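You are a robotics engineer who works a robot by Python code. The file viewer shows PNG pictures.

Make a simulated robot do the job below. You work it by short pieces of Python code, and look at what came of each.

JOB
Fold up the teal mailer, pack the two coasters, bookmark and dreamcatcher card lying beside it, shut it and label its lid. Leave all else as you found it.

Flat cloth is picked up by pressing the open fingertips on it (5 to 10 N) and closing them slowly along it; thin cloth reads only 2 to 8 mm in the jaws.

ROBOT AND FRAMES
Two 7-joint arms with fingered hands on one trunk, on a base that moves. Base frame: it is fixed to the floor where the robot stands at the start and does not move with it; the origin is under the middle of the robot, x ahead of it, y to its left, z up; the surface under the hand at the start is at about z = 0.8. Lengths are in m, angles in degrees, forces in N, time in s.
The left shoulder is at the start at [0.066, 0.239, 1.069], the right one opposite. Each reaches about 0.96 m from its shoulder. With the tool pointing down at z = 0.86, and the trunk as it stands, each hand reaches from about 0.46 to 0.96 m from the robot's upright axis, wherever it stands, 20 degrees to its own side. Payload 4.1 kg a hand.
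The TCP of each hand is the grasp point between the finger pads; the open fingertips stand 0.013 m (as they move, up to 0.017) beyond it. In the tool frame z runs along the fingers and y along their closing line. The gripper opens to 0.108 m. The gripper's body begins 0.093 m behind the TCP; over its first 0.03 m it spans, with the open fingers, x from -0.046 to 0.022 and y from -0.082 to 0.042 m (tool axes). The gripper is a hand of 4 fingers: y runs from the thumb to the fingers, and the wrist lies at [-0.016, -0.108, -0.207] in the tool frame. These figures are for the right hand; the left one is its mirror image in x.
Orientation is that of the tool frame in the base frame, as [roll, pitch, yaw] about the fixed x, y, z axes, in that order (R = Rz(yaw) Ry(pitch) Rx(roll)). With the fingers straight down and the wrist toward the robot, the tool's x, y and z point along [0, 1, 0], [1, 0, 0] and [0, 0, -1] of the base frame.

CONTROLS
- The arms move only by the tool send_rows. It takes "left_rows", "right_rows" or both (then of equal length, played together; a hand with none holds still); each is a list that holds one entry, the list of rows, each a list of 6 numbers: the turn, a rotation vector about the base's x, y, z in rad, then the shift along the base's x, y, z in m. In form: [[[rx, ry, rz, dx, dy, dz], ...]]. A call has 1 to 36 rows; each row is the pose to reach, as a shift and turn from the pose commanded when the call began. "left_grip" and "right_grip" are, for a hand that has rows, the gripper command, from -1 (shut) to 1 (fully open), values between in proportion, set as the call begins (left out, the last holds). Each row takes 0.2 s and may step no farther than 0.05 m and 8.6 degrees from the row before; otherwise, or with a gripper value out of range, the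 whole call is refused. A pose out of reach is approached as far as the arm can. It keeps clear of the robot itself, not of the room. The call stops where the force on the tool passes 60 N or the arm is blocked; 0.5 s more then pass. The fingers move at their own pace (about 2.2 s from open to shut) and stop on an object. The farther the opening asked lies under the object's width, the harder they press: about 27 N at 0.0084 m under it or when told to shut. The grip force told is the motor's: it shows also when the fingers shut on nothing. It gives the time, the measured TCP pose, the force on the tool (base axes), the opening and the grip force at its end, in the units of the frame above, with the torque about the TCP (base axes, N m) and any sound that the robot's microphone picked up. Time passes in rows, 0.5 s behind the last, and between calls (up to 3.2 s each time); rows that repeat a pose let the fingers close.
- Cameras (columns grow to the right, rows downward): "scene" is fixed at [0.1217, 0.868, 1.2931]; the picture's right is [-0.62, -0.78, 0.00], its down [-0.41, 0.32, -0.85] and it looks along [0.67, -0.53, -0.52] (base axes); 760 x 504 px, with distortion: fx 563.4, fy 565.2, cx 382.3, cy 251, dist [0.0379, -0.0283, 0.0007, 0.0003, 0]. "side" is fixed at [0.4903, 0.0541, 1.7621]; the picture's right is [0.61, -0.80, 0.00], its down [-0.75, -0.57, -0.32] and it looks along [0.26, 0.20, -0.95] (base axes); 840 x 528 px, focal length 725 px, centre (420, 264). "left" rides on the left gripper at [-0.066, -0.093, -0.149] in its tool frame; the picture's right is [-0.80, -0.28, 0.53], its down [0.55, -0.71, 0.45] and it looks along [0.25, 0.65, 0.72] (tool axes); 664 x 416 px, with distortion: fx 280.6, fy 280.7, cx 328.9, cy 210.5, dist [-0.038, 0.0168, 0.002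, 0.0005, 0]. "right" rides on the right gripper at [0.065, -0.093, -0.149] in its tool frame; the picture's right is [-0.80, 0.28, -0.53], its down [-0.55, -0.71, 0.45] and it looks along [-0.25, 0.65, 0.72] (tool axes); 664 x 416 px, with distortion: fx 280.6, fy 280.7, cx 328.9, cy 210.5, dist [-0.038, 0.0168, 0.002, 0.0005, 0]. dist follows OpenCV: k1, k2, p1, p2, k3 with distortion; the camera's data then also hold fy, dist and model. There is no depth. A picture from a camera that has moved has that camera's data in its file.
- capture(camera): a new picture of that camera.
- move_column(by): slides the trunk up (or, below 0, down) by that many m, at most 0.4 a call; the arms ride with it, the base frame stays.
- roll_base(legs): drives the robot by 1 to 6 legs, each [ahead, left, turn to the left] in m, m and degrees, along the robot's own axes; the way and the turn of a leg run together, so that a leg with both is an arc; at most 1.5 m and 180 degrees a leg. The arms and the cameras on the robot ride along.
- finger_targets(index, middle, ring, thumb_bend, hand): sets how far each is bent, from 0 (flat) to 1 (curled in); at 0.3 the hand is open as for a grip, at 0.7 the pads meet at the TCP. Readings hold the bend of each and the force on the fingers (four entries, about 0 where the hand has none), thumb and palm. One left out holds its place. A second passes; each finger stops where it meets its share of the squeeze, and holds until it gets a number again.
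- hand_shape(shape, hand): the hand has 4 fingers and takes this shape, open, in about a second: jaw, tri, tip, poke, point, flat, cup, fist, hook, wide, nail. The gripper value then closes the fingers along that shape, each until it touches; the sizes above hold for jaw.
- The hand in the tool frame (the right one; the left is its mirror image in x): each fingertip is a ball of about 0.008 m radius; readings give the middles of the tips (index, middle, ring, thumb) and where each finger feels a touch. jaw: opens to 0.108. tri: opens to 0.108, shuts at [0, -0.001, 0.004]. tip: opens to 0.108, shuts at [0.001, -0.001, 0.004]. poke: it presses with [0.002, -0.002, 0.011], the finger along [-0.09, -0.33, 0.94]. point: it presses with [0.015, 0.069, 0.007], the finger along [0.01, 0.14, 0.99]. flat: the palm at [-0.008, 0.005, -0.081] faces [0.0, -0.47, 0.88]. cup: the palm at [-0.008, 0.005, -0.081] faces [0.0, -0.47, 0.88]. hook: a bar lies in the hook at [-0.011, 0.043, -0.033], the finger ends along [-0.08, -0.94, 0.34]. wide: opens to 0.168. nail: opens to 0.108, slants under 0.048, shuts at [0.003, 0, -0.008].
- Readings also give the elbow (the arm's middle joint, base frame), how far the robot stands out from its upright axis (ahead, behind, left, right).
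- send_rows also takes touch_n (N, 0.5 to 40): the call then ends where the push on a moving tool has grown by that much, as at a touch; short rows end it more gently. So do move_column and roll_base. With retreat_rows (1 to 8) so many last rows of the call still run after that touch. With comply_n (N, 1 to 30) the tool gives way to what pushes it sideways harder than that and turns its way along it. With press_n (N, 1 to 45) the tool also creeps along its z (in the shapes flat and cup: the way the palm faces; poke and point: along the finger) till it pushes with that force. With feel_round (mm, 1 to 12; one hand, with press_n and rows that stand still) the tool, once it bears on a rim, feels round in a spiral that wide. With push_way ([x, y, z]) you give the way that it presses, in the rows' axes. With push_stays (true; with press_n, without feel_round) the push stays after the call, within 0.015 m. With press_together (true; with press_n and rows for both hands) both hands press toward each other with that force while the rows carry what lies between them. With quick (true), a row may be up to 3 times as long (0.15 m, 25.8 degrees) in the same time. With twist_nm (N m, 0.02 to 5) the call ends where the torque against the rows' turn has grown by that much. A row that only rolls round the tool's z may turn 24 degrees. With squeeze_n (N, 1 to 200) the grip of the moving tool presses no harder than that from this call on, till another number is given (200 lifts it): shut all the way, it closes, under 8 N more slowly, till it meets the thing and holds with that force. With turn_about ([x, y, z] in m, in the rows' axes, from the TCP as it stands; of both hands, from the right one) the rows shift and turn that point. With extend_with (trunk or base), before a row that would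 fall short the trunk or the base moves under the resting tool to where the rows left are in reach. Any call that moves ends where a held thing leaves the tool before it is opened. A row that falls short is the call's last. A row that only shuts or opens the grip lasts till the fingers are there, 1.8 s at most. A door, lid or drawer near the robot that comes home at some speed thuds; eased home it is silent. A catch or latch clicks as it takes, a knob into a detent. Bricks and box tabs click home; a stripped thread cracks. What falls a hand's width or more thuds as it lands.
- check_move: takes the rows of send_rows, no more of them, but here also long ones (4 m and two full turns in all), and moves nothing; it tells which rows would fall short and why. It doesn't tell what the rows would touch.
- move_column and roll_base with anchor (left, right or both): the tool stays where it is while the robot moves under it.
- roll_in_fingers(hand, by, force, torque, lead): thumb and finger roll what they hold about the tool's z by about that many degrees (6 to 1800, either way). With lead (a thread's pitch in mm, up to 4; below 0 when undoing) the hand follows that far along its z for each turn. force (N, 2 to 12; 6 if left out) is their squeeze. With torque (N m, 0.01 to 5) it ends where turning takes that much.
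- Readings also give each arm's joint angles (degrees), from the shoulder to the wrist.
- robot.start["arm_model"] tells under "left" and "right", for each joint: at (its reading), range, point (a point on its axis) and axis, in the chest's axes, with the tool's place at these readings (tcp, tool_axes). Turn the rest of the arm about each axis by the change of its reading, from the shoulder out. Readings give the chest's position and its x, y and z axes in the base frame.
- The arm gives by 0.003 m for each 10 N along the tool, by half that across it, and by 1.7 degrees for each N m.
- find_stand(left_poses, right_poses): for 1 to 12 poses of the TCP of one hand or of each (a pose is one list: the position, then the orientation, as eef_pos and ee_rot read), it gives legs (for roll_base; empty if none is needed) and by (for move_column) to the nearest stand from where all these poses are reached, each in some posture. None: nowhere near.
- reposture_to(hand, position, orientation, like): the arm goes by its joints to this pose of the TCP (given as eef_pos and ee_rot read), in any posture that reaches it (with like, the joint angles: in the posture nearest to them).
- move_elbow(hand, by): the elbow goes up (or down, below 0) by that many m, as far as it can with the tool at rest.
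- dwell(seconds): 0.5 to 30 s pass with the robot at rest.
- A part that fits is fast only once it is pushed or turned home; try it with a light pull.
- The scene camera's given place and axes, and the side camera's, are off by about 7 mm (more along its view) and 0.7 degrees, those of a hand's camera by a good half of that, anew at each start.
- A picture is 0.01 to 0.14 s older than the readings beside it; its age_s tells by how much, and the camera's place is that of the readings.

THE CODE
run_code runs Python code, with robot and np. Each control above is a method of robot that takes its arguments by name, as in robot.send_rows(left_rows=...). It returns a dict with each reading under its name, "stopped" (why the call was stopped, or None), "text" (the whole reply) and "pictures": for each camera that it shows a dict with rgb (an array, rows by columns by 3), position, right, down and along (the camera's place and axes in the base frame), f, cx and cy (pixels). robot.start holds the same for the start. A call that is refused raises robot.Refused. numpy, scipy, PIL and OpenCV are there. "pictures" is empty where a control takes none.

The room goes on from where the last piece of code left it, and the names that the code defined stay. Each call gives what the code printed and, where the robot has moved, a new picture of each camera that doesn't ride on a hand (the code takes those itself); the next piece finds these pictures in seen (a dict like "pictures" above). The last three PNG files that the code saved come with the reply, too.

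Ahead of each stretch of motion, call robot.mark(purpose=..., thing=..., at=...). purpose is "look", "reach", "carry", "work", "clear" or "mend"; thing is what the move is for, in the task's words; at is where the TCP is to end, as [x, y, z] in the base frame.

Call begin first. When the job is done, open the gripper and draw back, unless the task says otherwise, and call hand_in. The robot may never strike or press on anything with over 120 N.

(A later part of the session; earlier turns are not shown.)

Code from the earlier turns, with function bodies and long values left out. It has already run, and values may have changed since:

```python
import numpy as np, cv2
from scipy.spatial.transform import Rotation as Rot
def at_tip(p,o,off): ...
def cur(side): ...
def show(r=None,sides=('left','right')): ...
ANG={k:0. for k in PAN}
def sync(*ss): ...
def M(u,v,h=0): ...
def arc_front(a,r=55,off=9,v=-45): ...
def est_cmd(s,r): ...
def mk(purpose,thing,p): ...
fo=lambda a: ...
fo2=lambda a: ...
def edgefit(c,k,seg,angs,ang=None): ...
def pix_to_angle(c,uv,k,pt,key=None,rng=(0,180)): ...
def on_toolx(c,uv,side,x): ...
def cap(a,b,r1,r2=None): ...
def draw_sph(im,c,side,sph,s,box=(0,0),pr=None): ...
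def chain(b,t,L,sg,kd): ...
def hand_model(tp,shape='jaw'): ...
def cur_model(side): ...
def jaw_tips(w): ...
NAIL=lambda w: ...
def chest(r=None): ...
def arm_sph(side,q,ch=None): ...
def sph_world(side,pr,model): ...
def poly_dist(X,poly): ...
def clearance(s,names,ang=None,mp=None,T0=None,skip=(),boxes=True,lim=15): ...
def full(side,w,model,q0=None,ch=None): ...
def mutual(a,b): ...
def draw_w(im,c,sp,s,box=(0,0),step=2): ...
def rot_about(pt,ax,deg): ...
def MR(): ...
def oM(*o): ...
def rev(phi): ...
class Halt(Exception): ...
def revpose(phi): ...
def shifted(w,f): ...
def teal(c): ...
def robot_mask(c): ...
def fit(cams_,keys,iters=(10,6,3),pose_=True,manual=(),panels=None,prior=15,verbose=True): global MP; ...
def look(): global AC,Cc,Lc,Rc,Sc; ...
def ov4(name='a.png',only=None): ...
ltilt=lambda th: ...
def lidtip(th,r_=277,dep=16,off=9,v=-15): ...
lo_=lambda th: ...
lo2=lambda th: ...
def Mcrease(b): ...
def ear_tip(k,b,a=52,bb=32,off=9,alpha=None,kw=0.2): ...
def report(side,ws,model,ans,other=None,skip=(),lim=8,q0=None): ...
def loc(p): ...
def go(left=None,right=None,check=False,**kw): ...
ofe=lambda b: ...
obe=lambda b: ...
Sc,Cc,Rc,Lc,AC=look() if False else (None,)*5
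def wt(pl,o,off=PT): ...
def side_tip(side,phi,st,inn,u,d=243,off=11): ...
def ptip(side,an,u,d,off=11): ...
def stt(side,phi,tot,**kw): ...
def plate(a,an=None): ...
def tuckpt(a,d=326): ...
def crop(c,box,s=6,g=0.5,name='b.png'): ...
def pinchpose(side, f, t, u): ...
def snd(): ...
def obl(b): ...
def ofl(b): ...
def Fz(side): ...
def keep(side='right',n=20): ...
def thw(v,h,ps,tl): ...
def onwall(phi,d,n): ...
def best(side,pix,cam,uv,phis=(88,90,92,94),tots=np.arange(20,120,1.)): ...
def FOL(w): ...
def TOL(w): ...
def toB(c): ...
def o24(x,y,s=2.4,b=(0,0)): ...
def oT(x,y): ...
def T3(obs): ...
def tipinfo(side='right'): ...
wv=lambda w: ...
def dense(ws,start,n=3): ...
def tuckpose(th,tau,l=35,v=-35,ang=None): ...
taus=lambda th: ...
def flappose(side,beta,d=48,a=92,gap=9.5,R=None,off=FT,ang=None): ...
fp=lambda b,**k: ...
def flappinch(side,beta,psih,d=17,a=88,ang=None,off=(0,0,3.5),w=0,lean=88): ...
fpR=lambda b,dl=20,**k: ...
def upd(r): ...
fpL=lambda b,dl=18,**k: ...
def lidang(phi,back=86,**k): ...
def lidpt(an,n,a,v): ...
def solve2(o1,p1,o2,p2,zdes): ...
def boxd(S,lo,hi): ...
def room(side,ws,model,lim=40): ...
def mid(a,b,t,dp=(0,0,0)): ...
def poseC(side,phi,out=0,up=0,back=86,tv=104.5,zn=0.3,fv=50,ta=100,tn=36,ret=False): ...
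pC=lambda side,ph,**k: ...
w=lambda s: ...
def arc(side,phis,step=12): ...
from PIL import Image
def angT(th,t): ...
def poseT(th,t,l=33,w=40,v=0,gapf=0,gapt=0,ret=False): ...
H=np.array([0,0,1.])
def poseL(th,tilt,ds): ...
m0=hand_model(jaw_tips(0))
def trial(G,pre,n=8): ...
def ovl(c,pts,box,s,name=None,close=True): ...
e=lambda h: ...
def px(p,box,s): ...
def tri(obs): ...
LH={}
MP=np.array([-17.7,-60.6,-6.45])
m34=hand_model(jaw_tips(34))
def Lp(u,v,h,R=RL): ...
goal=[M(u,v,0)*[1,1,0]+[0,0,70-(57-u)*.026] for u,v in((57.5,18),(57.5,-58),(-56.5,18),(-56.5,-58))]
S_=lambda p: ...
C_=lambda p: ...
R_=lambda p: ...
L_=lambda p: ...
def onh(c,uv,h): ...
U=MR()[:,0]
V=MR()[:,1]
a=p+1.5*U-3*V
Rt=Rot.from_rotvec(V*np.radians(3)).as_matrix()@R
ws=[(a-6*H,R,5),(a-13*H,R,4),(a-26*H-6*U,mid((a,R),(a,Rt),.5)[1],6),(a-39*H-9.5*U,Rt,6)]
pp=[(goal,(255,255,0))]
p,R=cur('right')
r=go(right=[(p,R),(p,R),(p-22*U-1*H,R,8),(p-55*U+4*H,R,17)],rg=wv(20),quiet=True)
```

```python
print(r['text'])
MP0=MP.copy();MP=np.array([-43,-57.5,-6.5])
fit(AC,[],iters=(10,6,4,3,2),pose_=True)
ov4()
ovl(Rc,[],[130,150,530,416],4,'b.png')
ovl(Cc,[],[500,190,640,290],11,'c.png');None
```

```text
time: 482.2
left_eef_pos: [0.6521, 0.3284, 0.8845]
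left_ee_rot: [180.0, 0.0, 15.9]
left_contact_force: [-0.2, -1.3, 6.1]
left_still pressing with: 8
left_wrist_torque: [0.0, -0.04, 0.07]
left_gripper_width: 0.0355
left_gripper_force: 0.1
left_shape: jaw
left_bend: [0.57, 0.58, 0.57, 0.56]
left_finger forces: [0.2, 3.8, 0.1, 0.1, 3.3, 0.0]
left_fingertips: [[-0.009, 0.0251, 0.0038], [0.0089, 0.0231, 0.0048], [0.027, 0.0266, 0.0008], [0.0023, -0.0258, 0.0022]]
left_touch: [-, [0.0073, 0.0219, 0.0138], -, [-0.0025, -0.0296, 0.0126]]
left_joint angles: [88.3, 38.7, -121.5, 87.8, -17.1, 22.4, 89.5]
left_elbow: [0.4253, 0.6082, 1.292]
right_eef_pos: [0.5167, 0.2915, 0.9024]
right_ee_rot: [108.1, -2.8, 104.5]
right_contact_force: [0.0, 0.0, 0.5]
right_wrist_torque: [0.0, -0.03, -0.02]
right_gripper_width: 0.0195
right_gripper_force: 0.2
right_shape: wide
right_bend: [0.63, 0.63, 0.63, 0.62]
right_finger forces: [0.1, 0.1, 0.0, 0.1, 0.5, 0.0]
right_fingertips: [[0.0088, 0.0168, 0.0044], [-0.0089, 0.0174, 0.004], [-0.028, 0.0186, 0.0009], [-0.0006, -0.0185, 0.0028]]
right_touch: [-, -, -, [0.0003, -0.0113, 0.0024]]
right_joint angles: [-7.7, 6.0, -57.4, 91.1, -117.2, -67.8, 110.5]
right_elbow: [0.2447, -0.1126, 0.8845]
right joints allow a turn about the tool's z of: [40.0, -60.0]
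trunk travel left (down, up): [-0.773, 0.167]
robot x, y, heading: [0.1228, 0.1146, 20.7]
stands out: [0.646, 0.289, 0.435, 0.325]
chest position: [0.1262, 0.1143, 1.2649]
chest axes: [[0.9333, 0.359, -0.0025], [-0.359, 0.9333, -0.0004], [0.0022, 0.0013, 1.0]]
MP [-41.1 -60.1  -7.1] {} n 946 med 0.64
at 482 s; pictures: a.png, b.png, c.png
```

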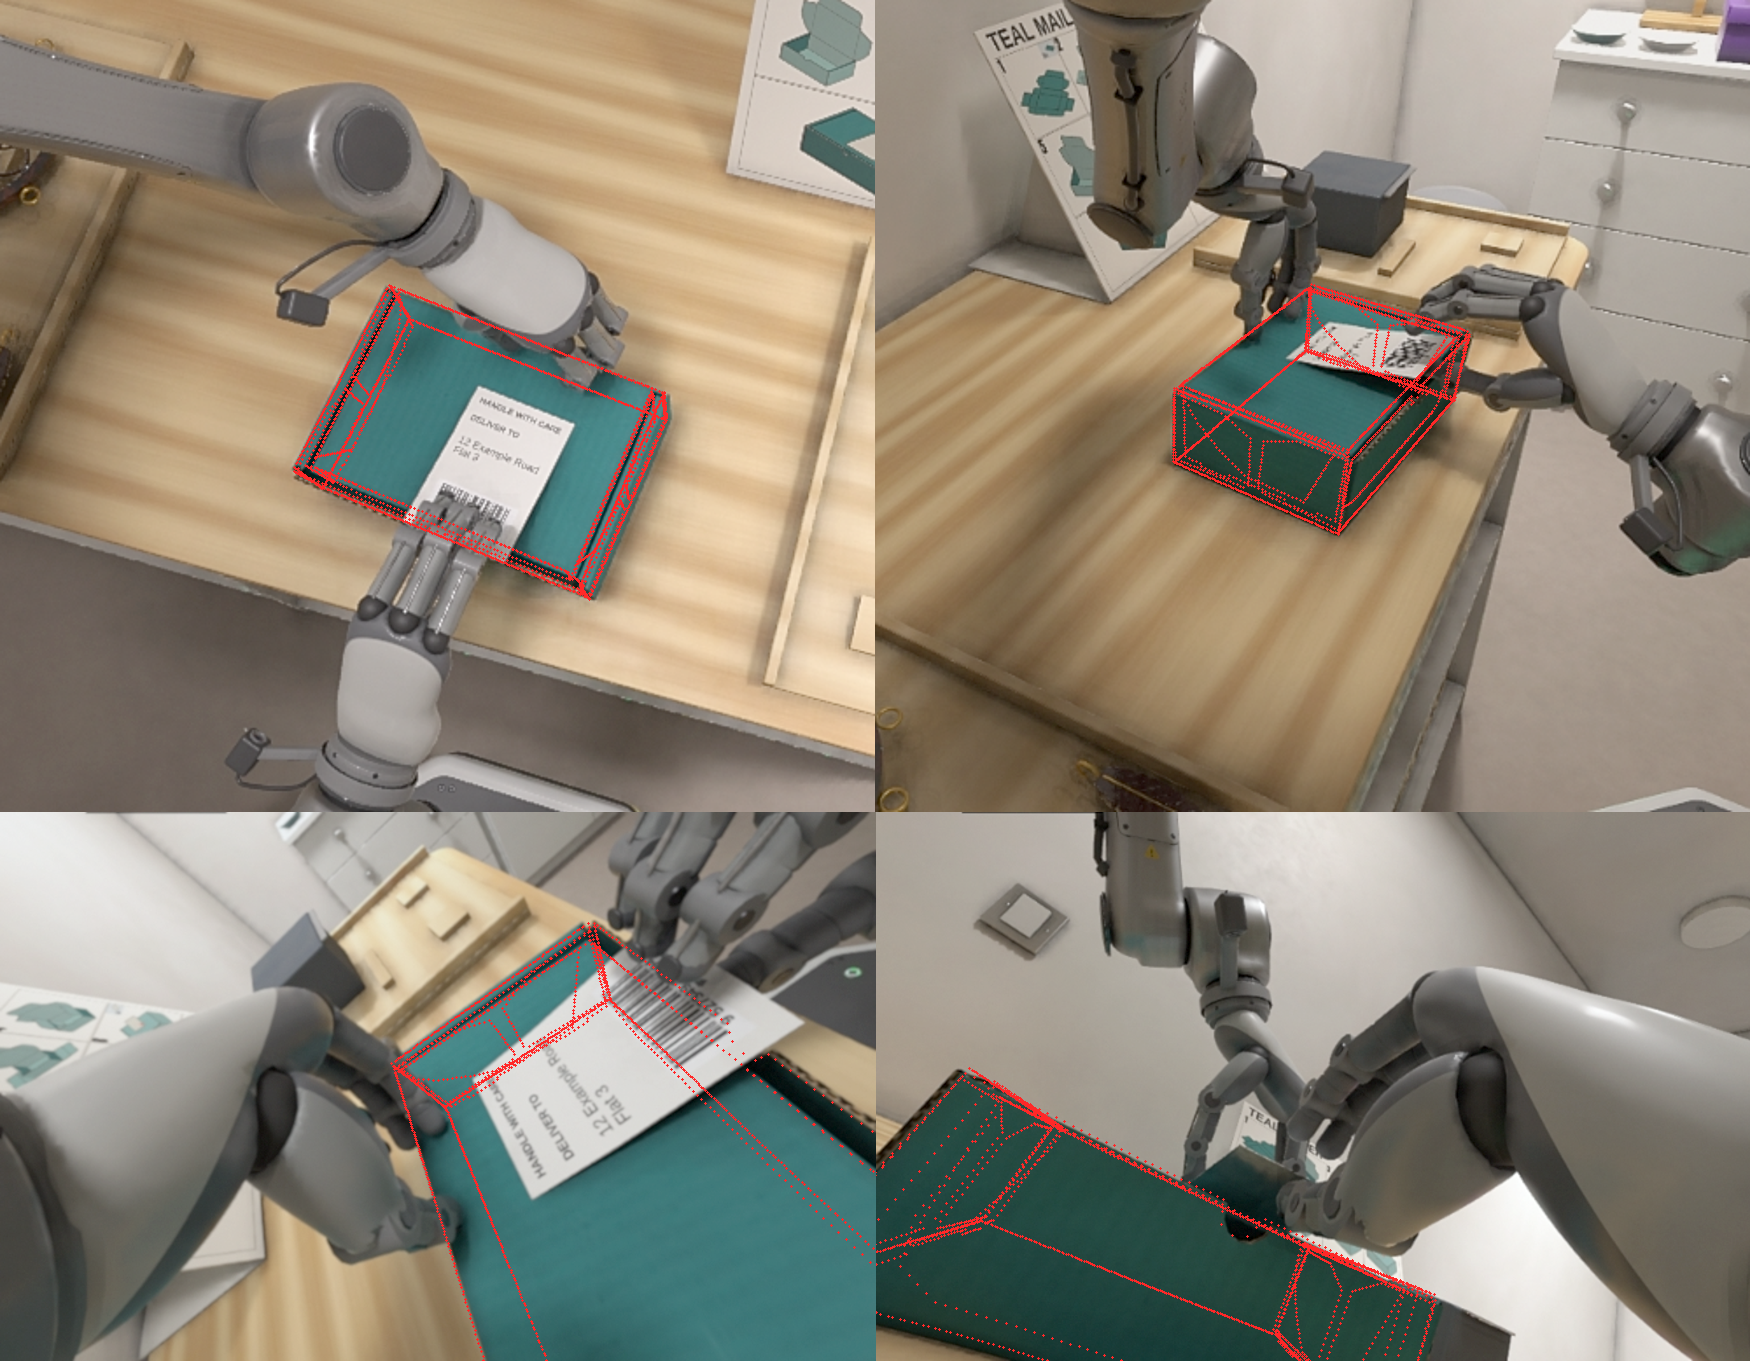

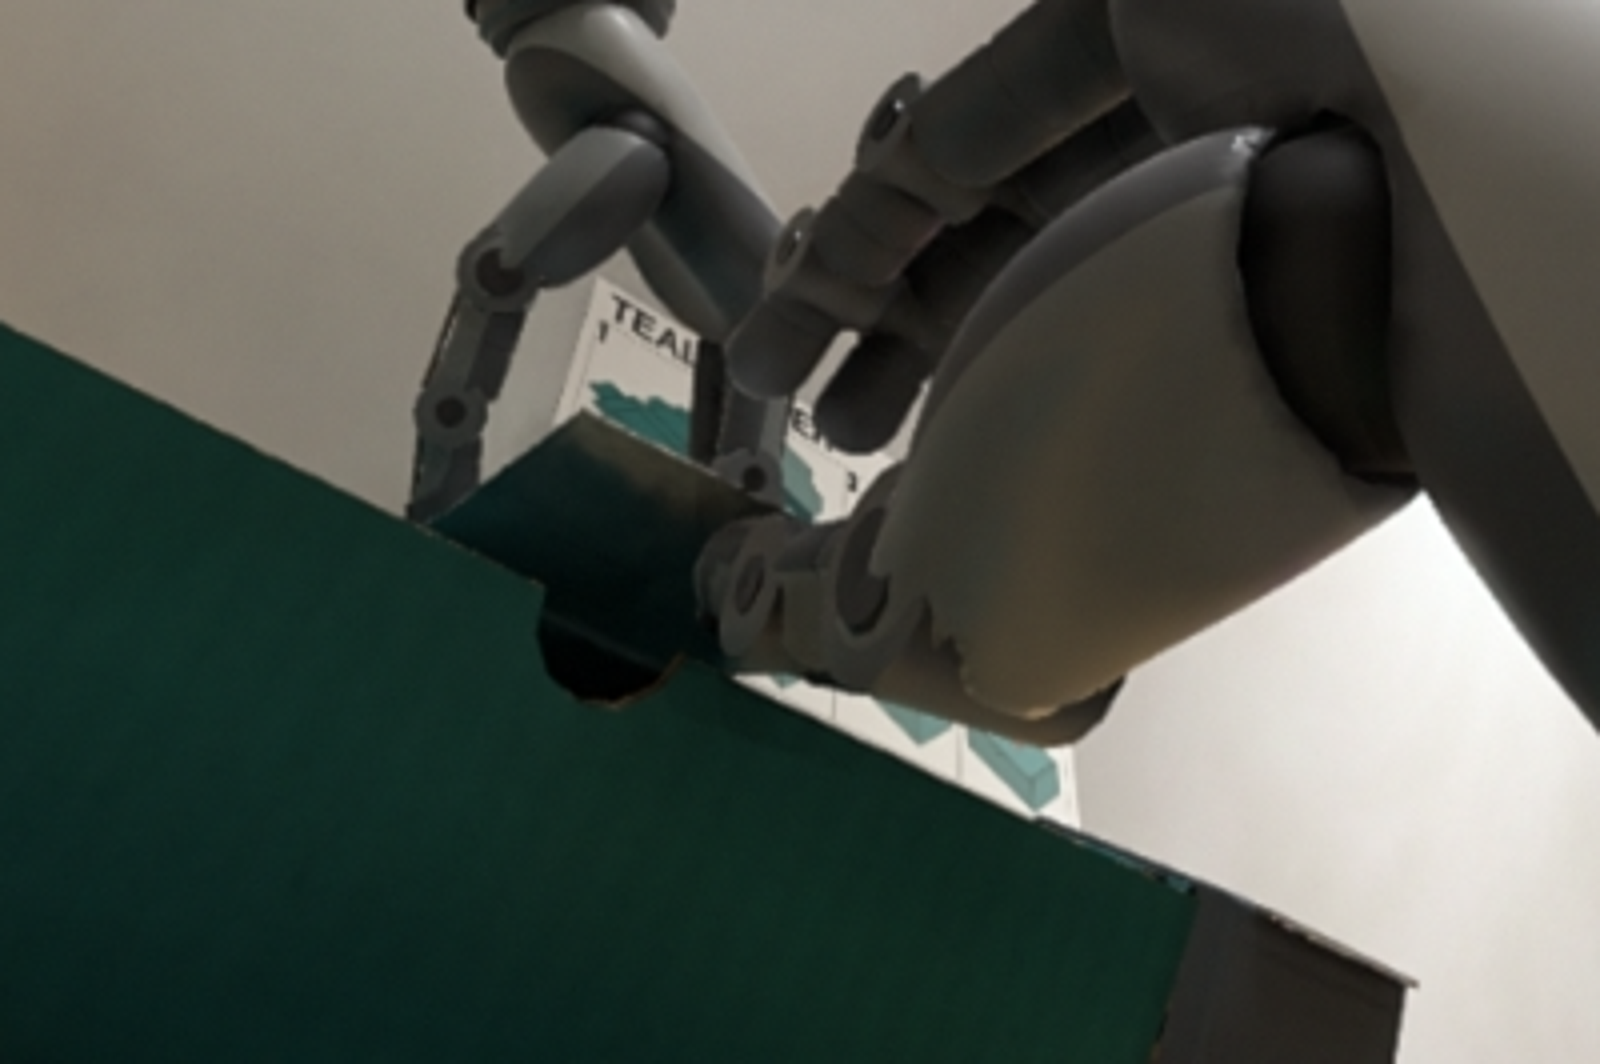

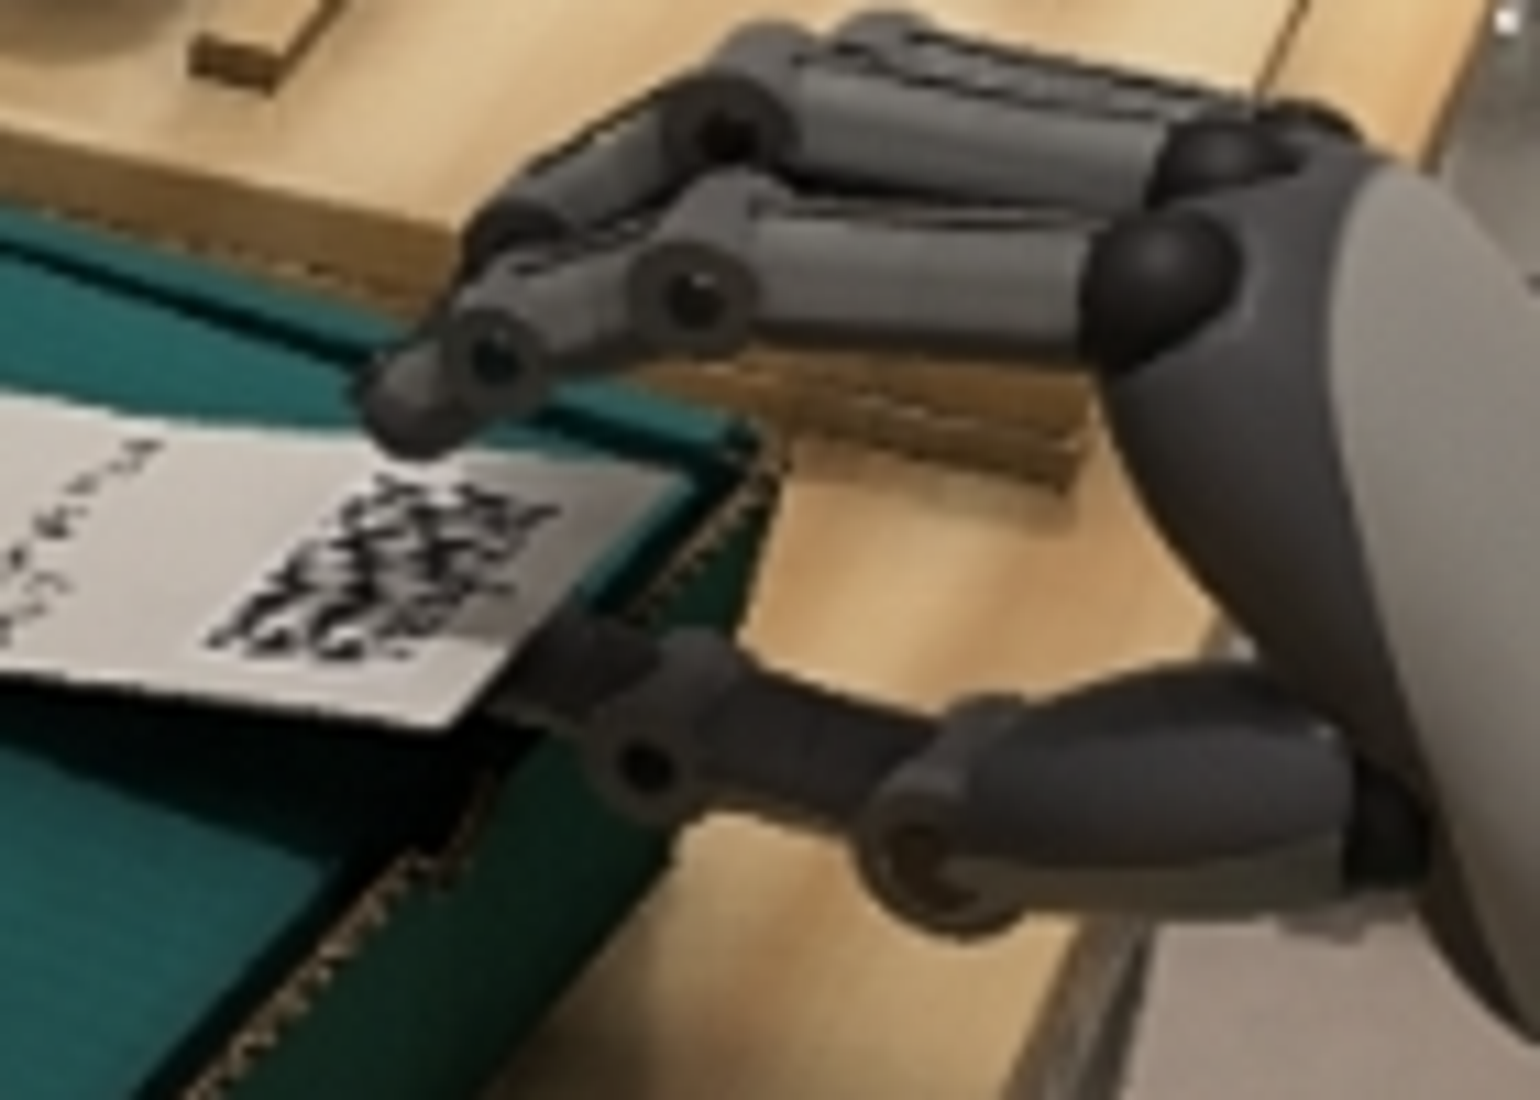

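```python
def lab_pics():
    a=ovl(Sc,[],[200,230,400,420],6);b=ovl(Cc,[],[440,190,600,290],8);c=ovl(Lc,[],[330,60,630,310],4)
    Image.fromarray(a).save('a.png');Image.fromarray(b).save('b.png');Image.fromarray(c).save('c.png')
lab_pics()
m20=hand_model(jaw_tips(20))
pr=cur('right');MPn=MP.copy();MP=MP0.copy()
report('right',[(pr[0]+55*U-4*H,pr[1]),(pr[0]+45*U-4.5*H,pr[1]),(pr[0]+33*U-5*H,pr[1])],m20,ANG,lim=10)
MP=MPn
```

```text
0 [-61 -77  96] {'thumb/front': 1, 'thumb/lid': 0, 'thumbtip/lid': -1, 'thumb/tuck': 2, 'thumbtip/tuck': 6}  [ 86 -65 112] 
1 [-71 -76  95] {'thumb/front': -1, 'thumbtip/front': 3, 'thumb/lid': 1, 'thumbtip/lid': -1, 'thumb/tuck': 2, 'thumbtip/tuck': 1}  [ 87 -66 112] 
2 [-83 -74  95] {'thumb/front': 2, 'thumbtip/front': -1, 'thumb/lid': 10, 'thumbtip/lid': -2, 'thumb/tuck': 9, 'thumbtip/tuck': 1}  [ 88 -66 112]
at 482 s; pictures: a.png, b.png, c.png
```

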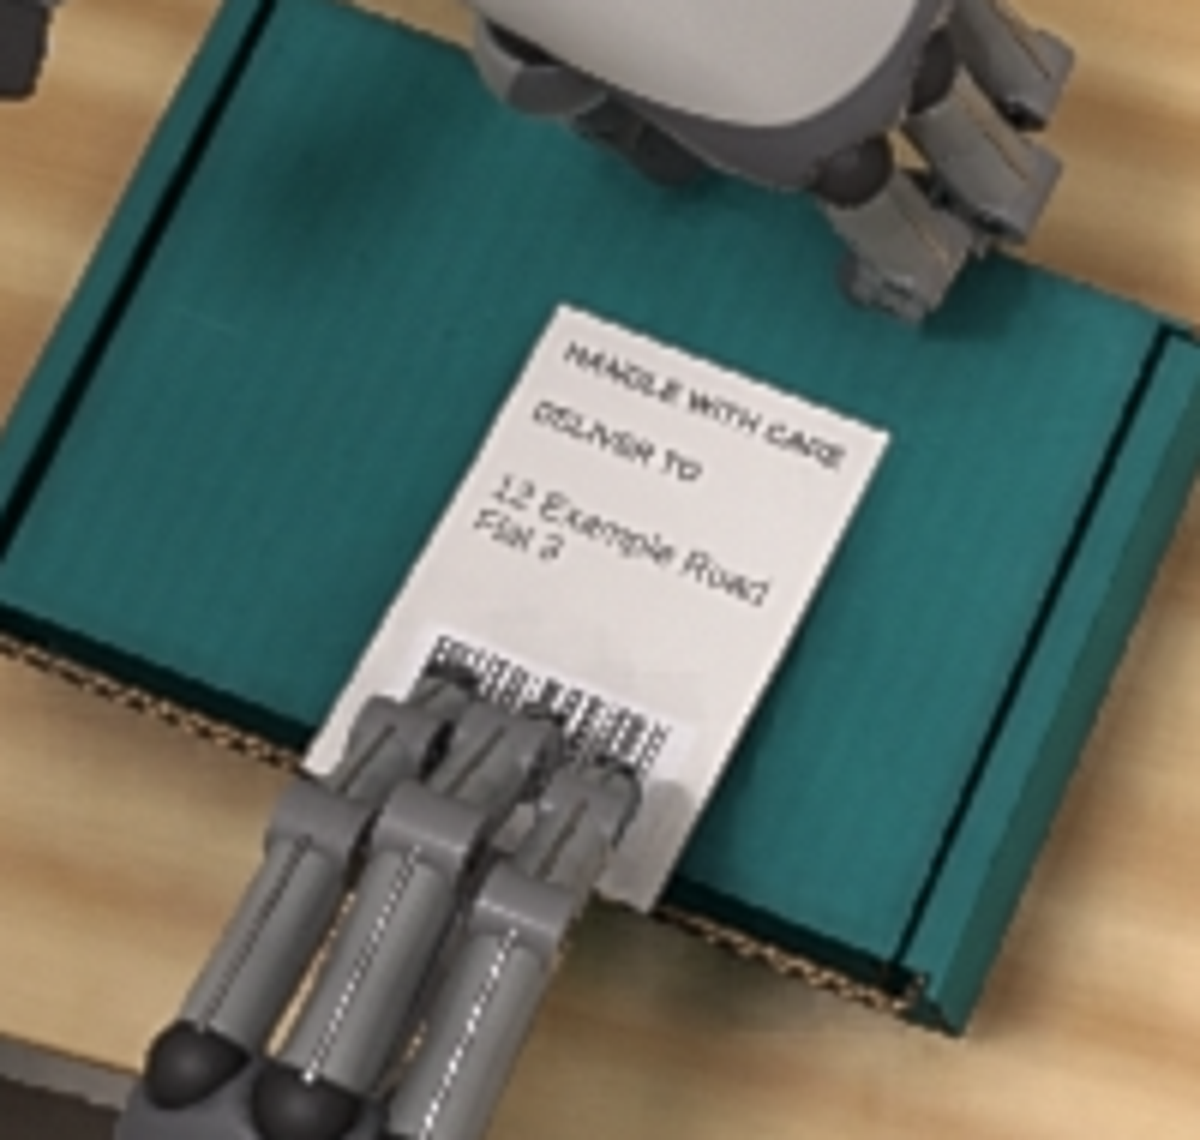

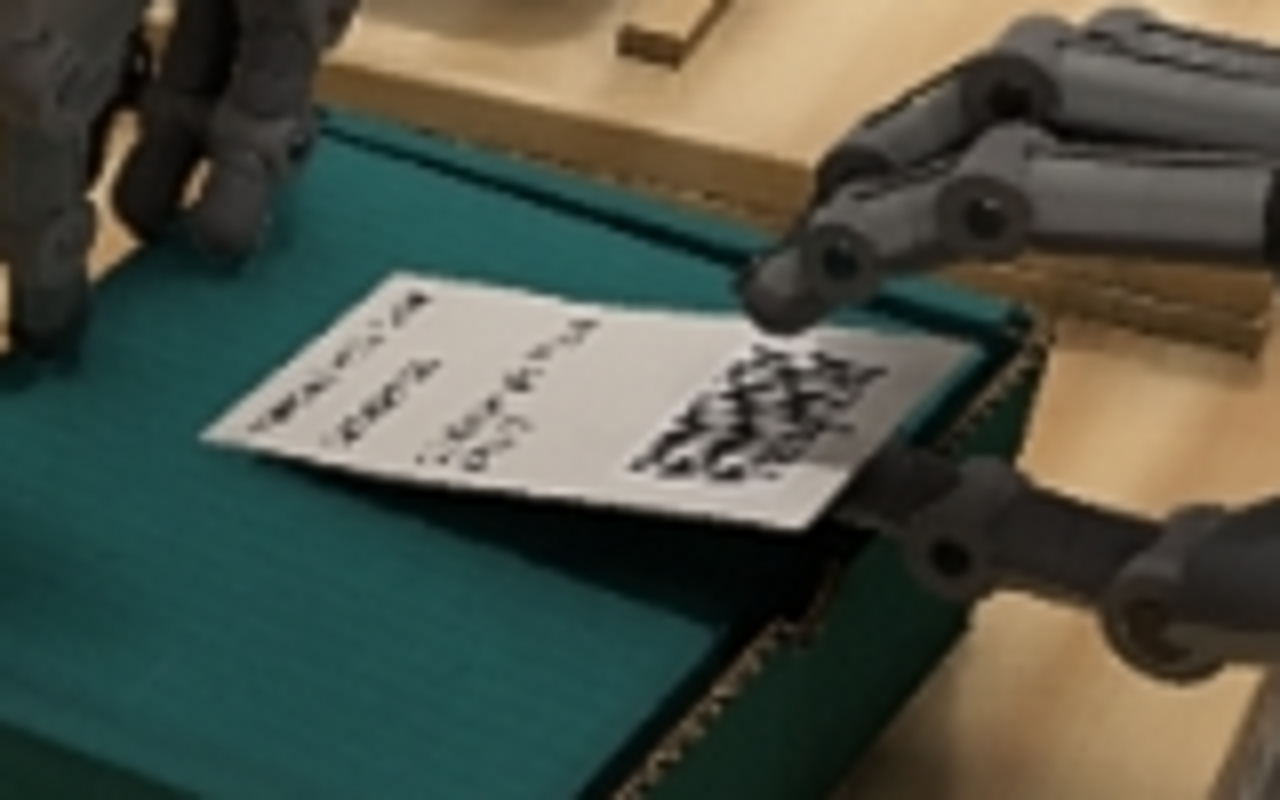

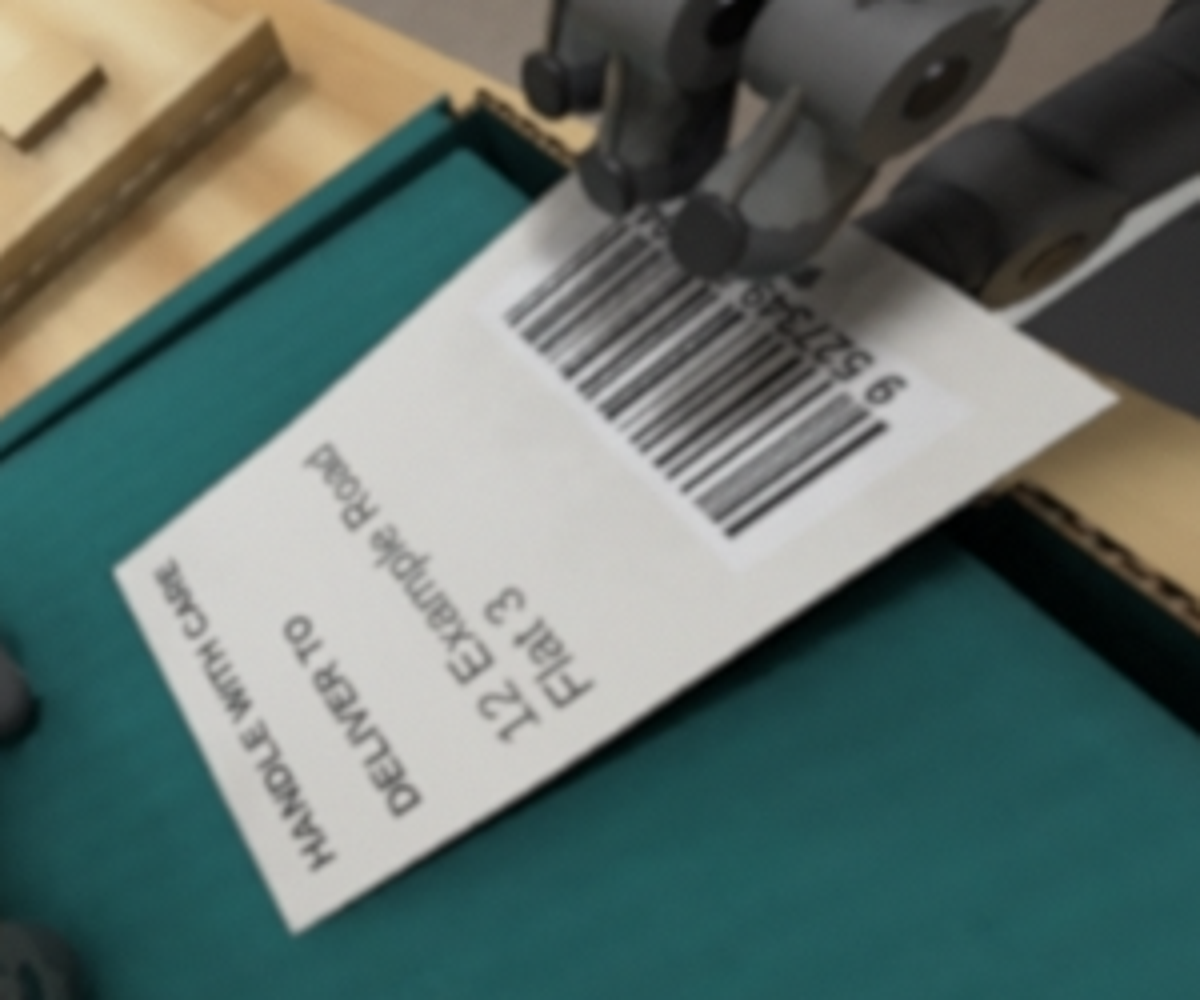

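```python
S_=lambda p:(Sc,px(p,[200,230],6));C_=lambda p:(Cc,px(p,[440,190],8));L_=lambda p:(Lc,px(p,[330,60],4))
ob={'fl':[S_((559,303)),C_((198,437)),L_((295,937))],'fr':[S_((890,433)),C_((393,270)),L_((110,570))],'nl':[S_((302,765)),C_((803,530)),L_((1123,398))],'nr':[S_((648,912)),C_((985,350))]}
for k,o in ob.items():
    X,er=tri(o);LH[k]=X;print(k,loc(X).round(1),round(er,2))
print('thumb',loc([-119,-70,81]).round(1),'touch',loc([-117,-69.5,88.4]).round(1),'tcp',loc(cur('right')[0]).round(1))
for n,p_ in (('lid fr',(893,962)),('lid br',(1160,328)),('lid l',(262,3)),('lid l2',(2,545)),('box fr',(925,972))):print(n,onh(*S_(p_),68))
```

```text
fl [29.6 16.2 69.2] 0.32
fr [ 30.  -60.5  69.5] 0.39
nl [-82.3  15.7  90.7] 0.56
nr [-83.2 -59.9  89.7] 0.44
thumb [-76.1 -19.4  81. ] touch [-74.1 -18.6  88.4] tcp [-72.9 -19.6  99.9]
lid fr [ -71.3 -105.5   68. ]
lid br [  72.4 -103.7   68. ]
lid l [ 67.  105.7  68. ]
lid l2 [-62.  101.8  68. ]
box fr [ -70.7 -112.3   68. ]
at 482 s; pictures: none, as the robot has not moved
```

```python
U=MR()[:,0];V=MR()[:,1]
pr,Rr=cur('right');th=np.array([-0.6,-18.5,2.8]);T0=pr+Rr@th
Rn=Rot.from_rotvec(V*np.radians(11)).as_matrix()@Rr
a1=at_tip(T0+5*H+2*U,mid((pr,Rr),(pr,Rn),.6)[1],th);a2=at_tip(T0+4.5*H+12*U,Rn,th);a3=at_tip(T0+4.5*H+26.5*U+0.7*V,Rn,th)
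report('right',[a1,a2,a3],m20,ANG,other=full('left',Lp(36,-21,90),m34),lim=12)
pl,Rl_=cur('left')
mk('mend','label',a3[0])
r=go(left=[(pl+10*H,Rl_,5),(*Lp(36,-21,91),8)],right=[(*a1,4),(*a2,5),(*a3,5)],quiet=True)
show()
look()
goal=[M(u,v,0)*[1,1,0]+[0,0,70-(57-u)*.026] for u,v in((57.5,17),(57.5,-59),(-56.5,17),(-56.5,-59))];pp=[(goal,(255,255,0))]
ovl(Cc,pp,[400,160,620,310],7,'b.png')
Image.fromarray(ovl(Lc,pp,[260,90,590,390],4)).save('c.png')
```

```text
0 [-112  -71  104] {'thumbtip/front': 9, 'thumbtip/lid': 9, 'thumbtip/tuck': 10} ('ringtip', 'index', 70) [ 95 -62 104] 
1 [-101  -72  103] {'thumbtip/front': 11, 'thumbtip/lid': 8, 'thumbtip/tuck': 11} ('middle', 'index', 57) [ 97 -59  99] 
2 [-86 -74 103] {'thumbtip/lid': 8} ('ringtip', 'index', 44) [ 96 -58  99] 
t 485.1 stopped: None
  left tcp [ -7.4 -84.5  89.9] ori [-96.4  -0.    0. ] F [ 0.1 -0.9 -0.5] w 0.0347 gf 0.0 jaw ff [0.0, 0.0, 0.1, 0.1, 0.0, 0.1]
     tips [[-19, -108, 86], [-1, -111, 86], [16, -114, 89], [-1, -60, 86]] touch None q [90, 41, -123, 95, -19, 18, 91]
  right tcp [-86.  -73.  104.1] ori [-12.7  60.9   4.9] F [ 0.7 -0.7  0.7] w 0.0205 gf 0.1 wide ff [0.0, 0.0, 0.0, 0.1, 0.5, 0.0]
     tips [[-73, -67, 117], [-76, -84, 117], [-80, -103, 119], [-93, -72, 86]] touch [None, None, None, [-90.5, -73.2, 91.1]] q [-10, 2, -54, 97, -106, -58, 98]
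at 485 s; pictures: scene, side, b.png, c.png
```

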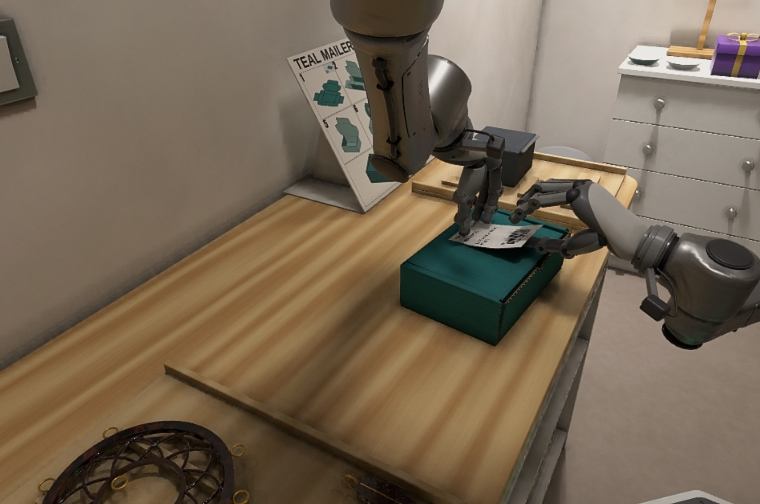

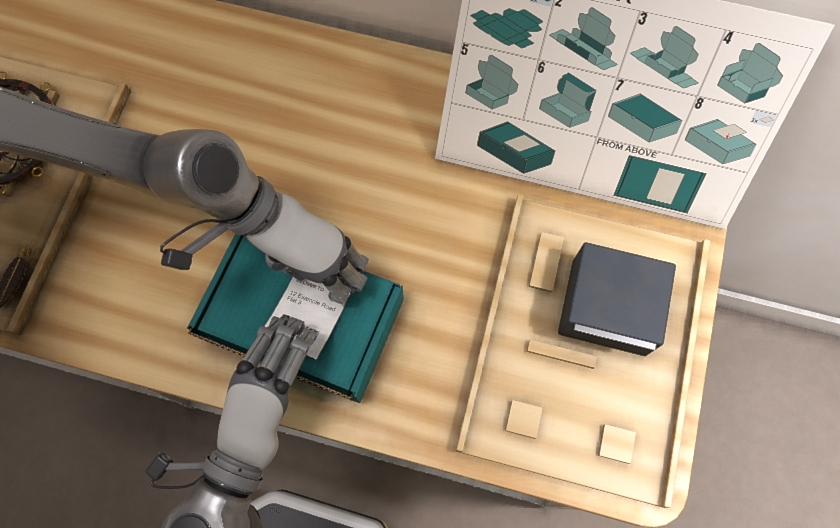

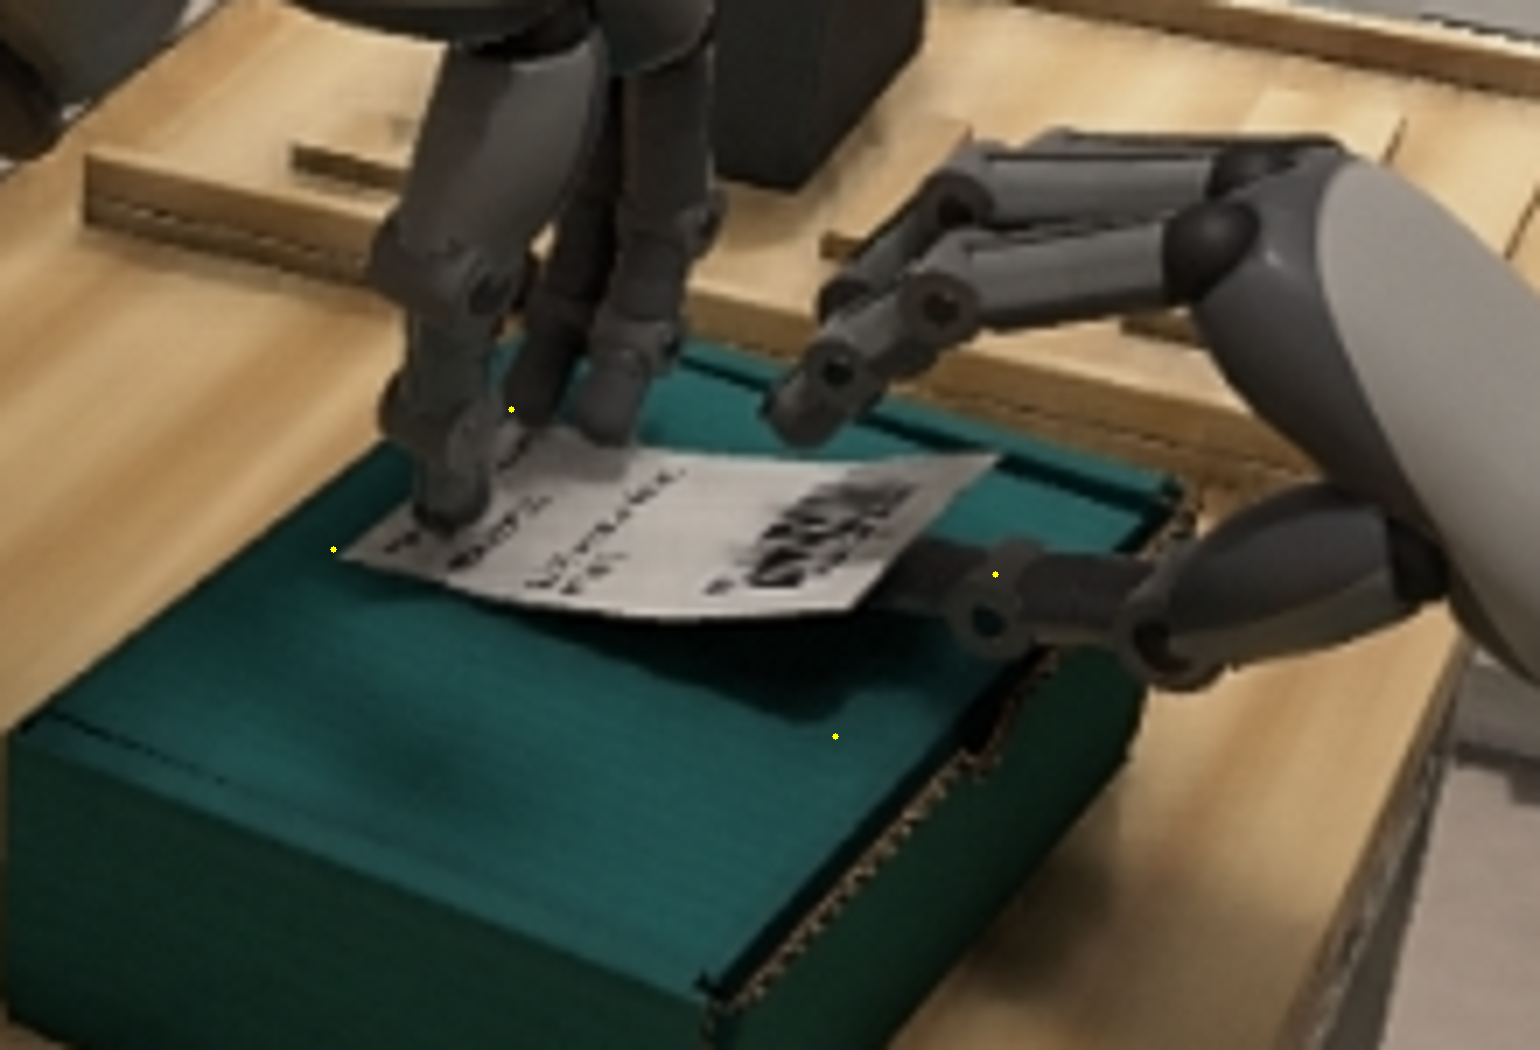

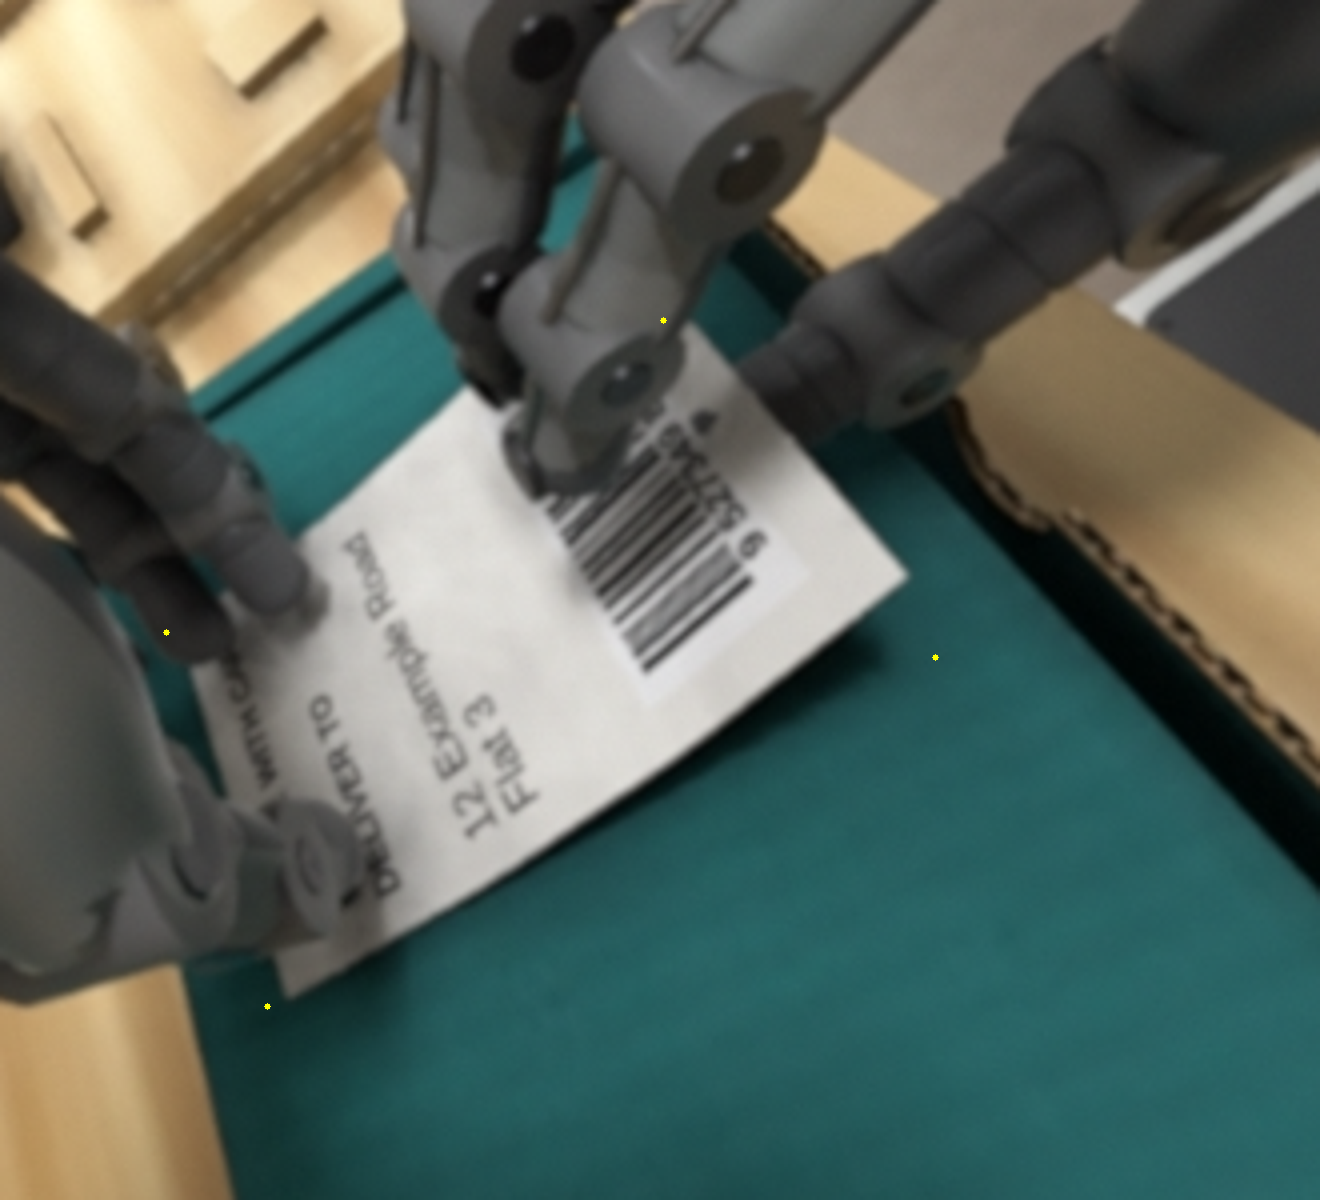

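```python
pr,Rr=cur('right');pl,Rl_=cur('left')
mk('work','label',pl-9*H)
r=go(left=[(pl-1*H,Rl_),(pl-4*H,Rl_)],right=[(pr+3*U,Rr),(pr+3*U,Rr)],quiet=True)
pl,Rl_=cur('left')
r=go(left=[(pl-5*H,Rl_)]*5,press_n=16,push_way=[0,0,-1],push_stays=True)
pr,Rr=cur('right')
mk('clear','label',pr-20*U)
try:
    r=go(right=[(pr-20*U,Rr,2.5)],touch_n=3.5,quiet=True)
except Halt as ex: print('halt',ex)
show()
look()
ovl(Cc,pp,[400,160,620,310],7,'b.png')
Image.fromarray(ovl(Lc,pp,[260,90,590,390],4)).save('c.png')
```

```text
t 487.4 stopped: None
  left tcp [ -9.  -85.6  81.2] ori [-96.5  -0.    0.3] F [-1.5  0.7 18.6] w 0.031 gf 0.0 jaw ff [0.3, 6.7, 0.0, 0.1, 11.1, 0.0]
     tips [[-21, -108, 76], [-2, -111, 77], [15, -115, 81], [-4, -60, 77]] touch [[-18.4, -111.3, 68.7], [2.7, -108.8, 68.0], None, [-7.6, -55.6, 68.2]] q [89, 40, -123, 94, -19, 18, 91]
t 488.4 stopped: stopped in row 3 (right hand): the force on the tool changed by as much as was asked; the commanded pose now lies on the row's line, as far along as the tool got
  left tcp [ -8.8 -85.8  80.7] ori [-96.5   0.1   0.3] F [-1.6  2.5 15.5] w 0.0355 gf 0.2 jaw ff [0.0, 7.7, 0.0, 0.1, 7.4, 0.0]
     tips [[-20, -110, 77], [-2, -111, 77], [15, -115, 80], [-3, -60, 78]] touch [None, [3.2, -109.2, 69.7], None, [-7.5, -55.2, 67.6]] q [89, 40, -123, 94, -19, 18, 91]
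  right tcp [-84.  -72.  105.5] ori [-12.7  60.9   5.1] F [ 0.4 -0.7 -0.1] w 0.0216 gf 0.1 wide ff [0.0, 0.0, 0.1, 0.0, 0.4, 0.0]
     tips [[-71, -66, 118], [-74, -83, 118], [-78, -102, 120], [-90, -70, 88]] touch [None, None, None, [-88.2, -71.1, 94.0]] q [-9, 2, -53, 97, -105, -58, 98]
at 488 s; pictures: scene, side, b.png, c.png
```

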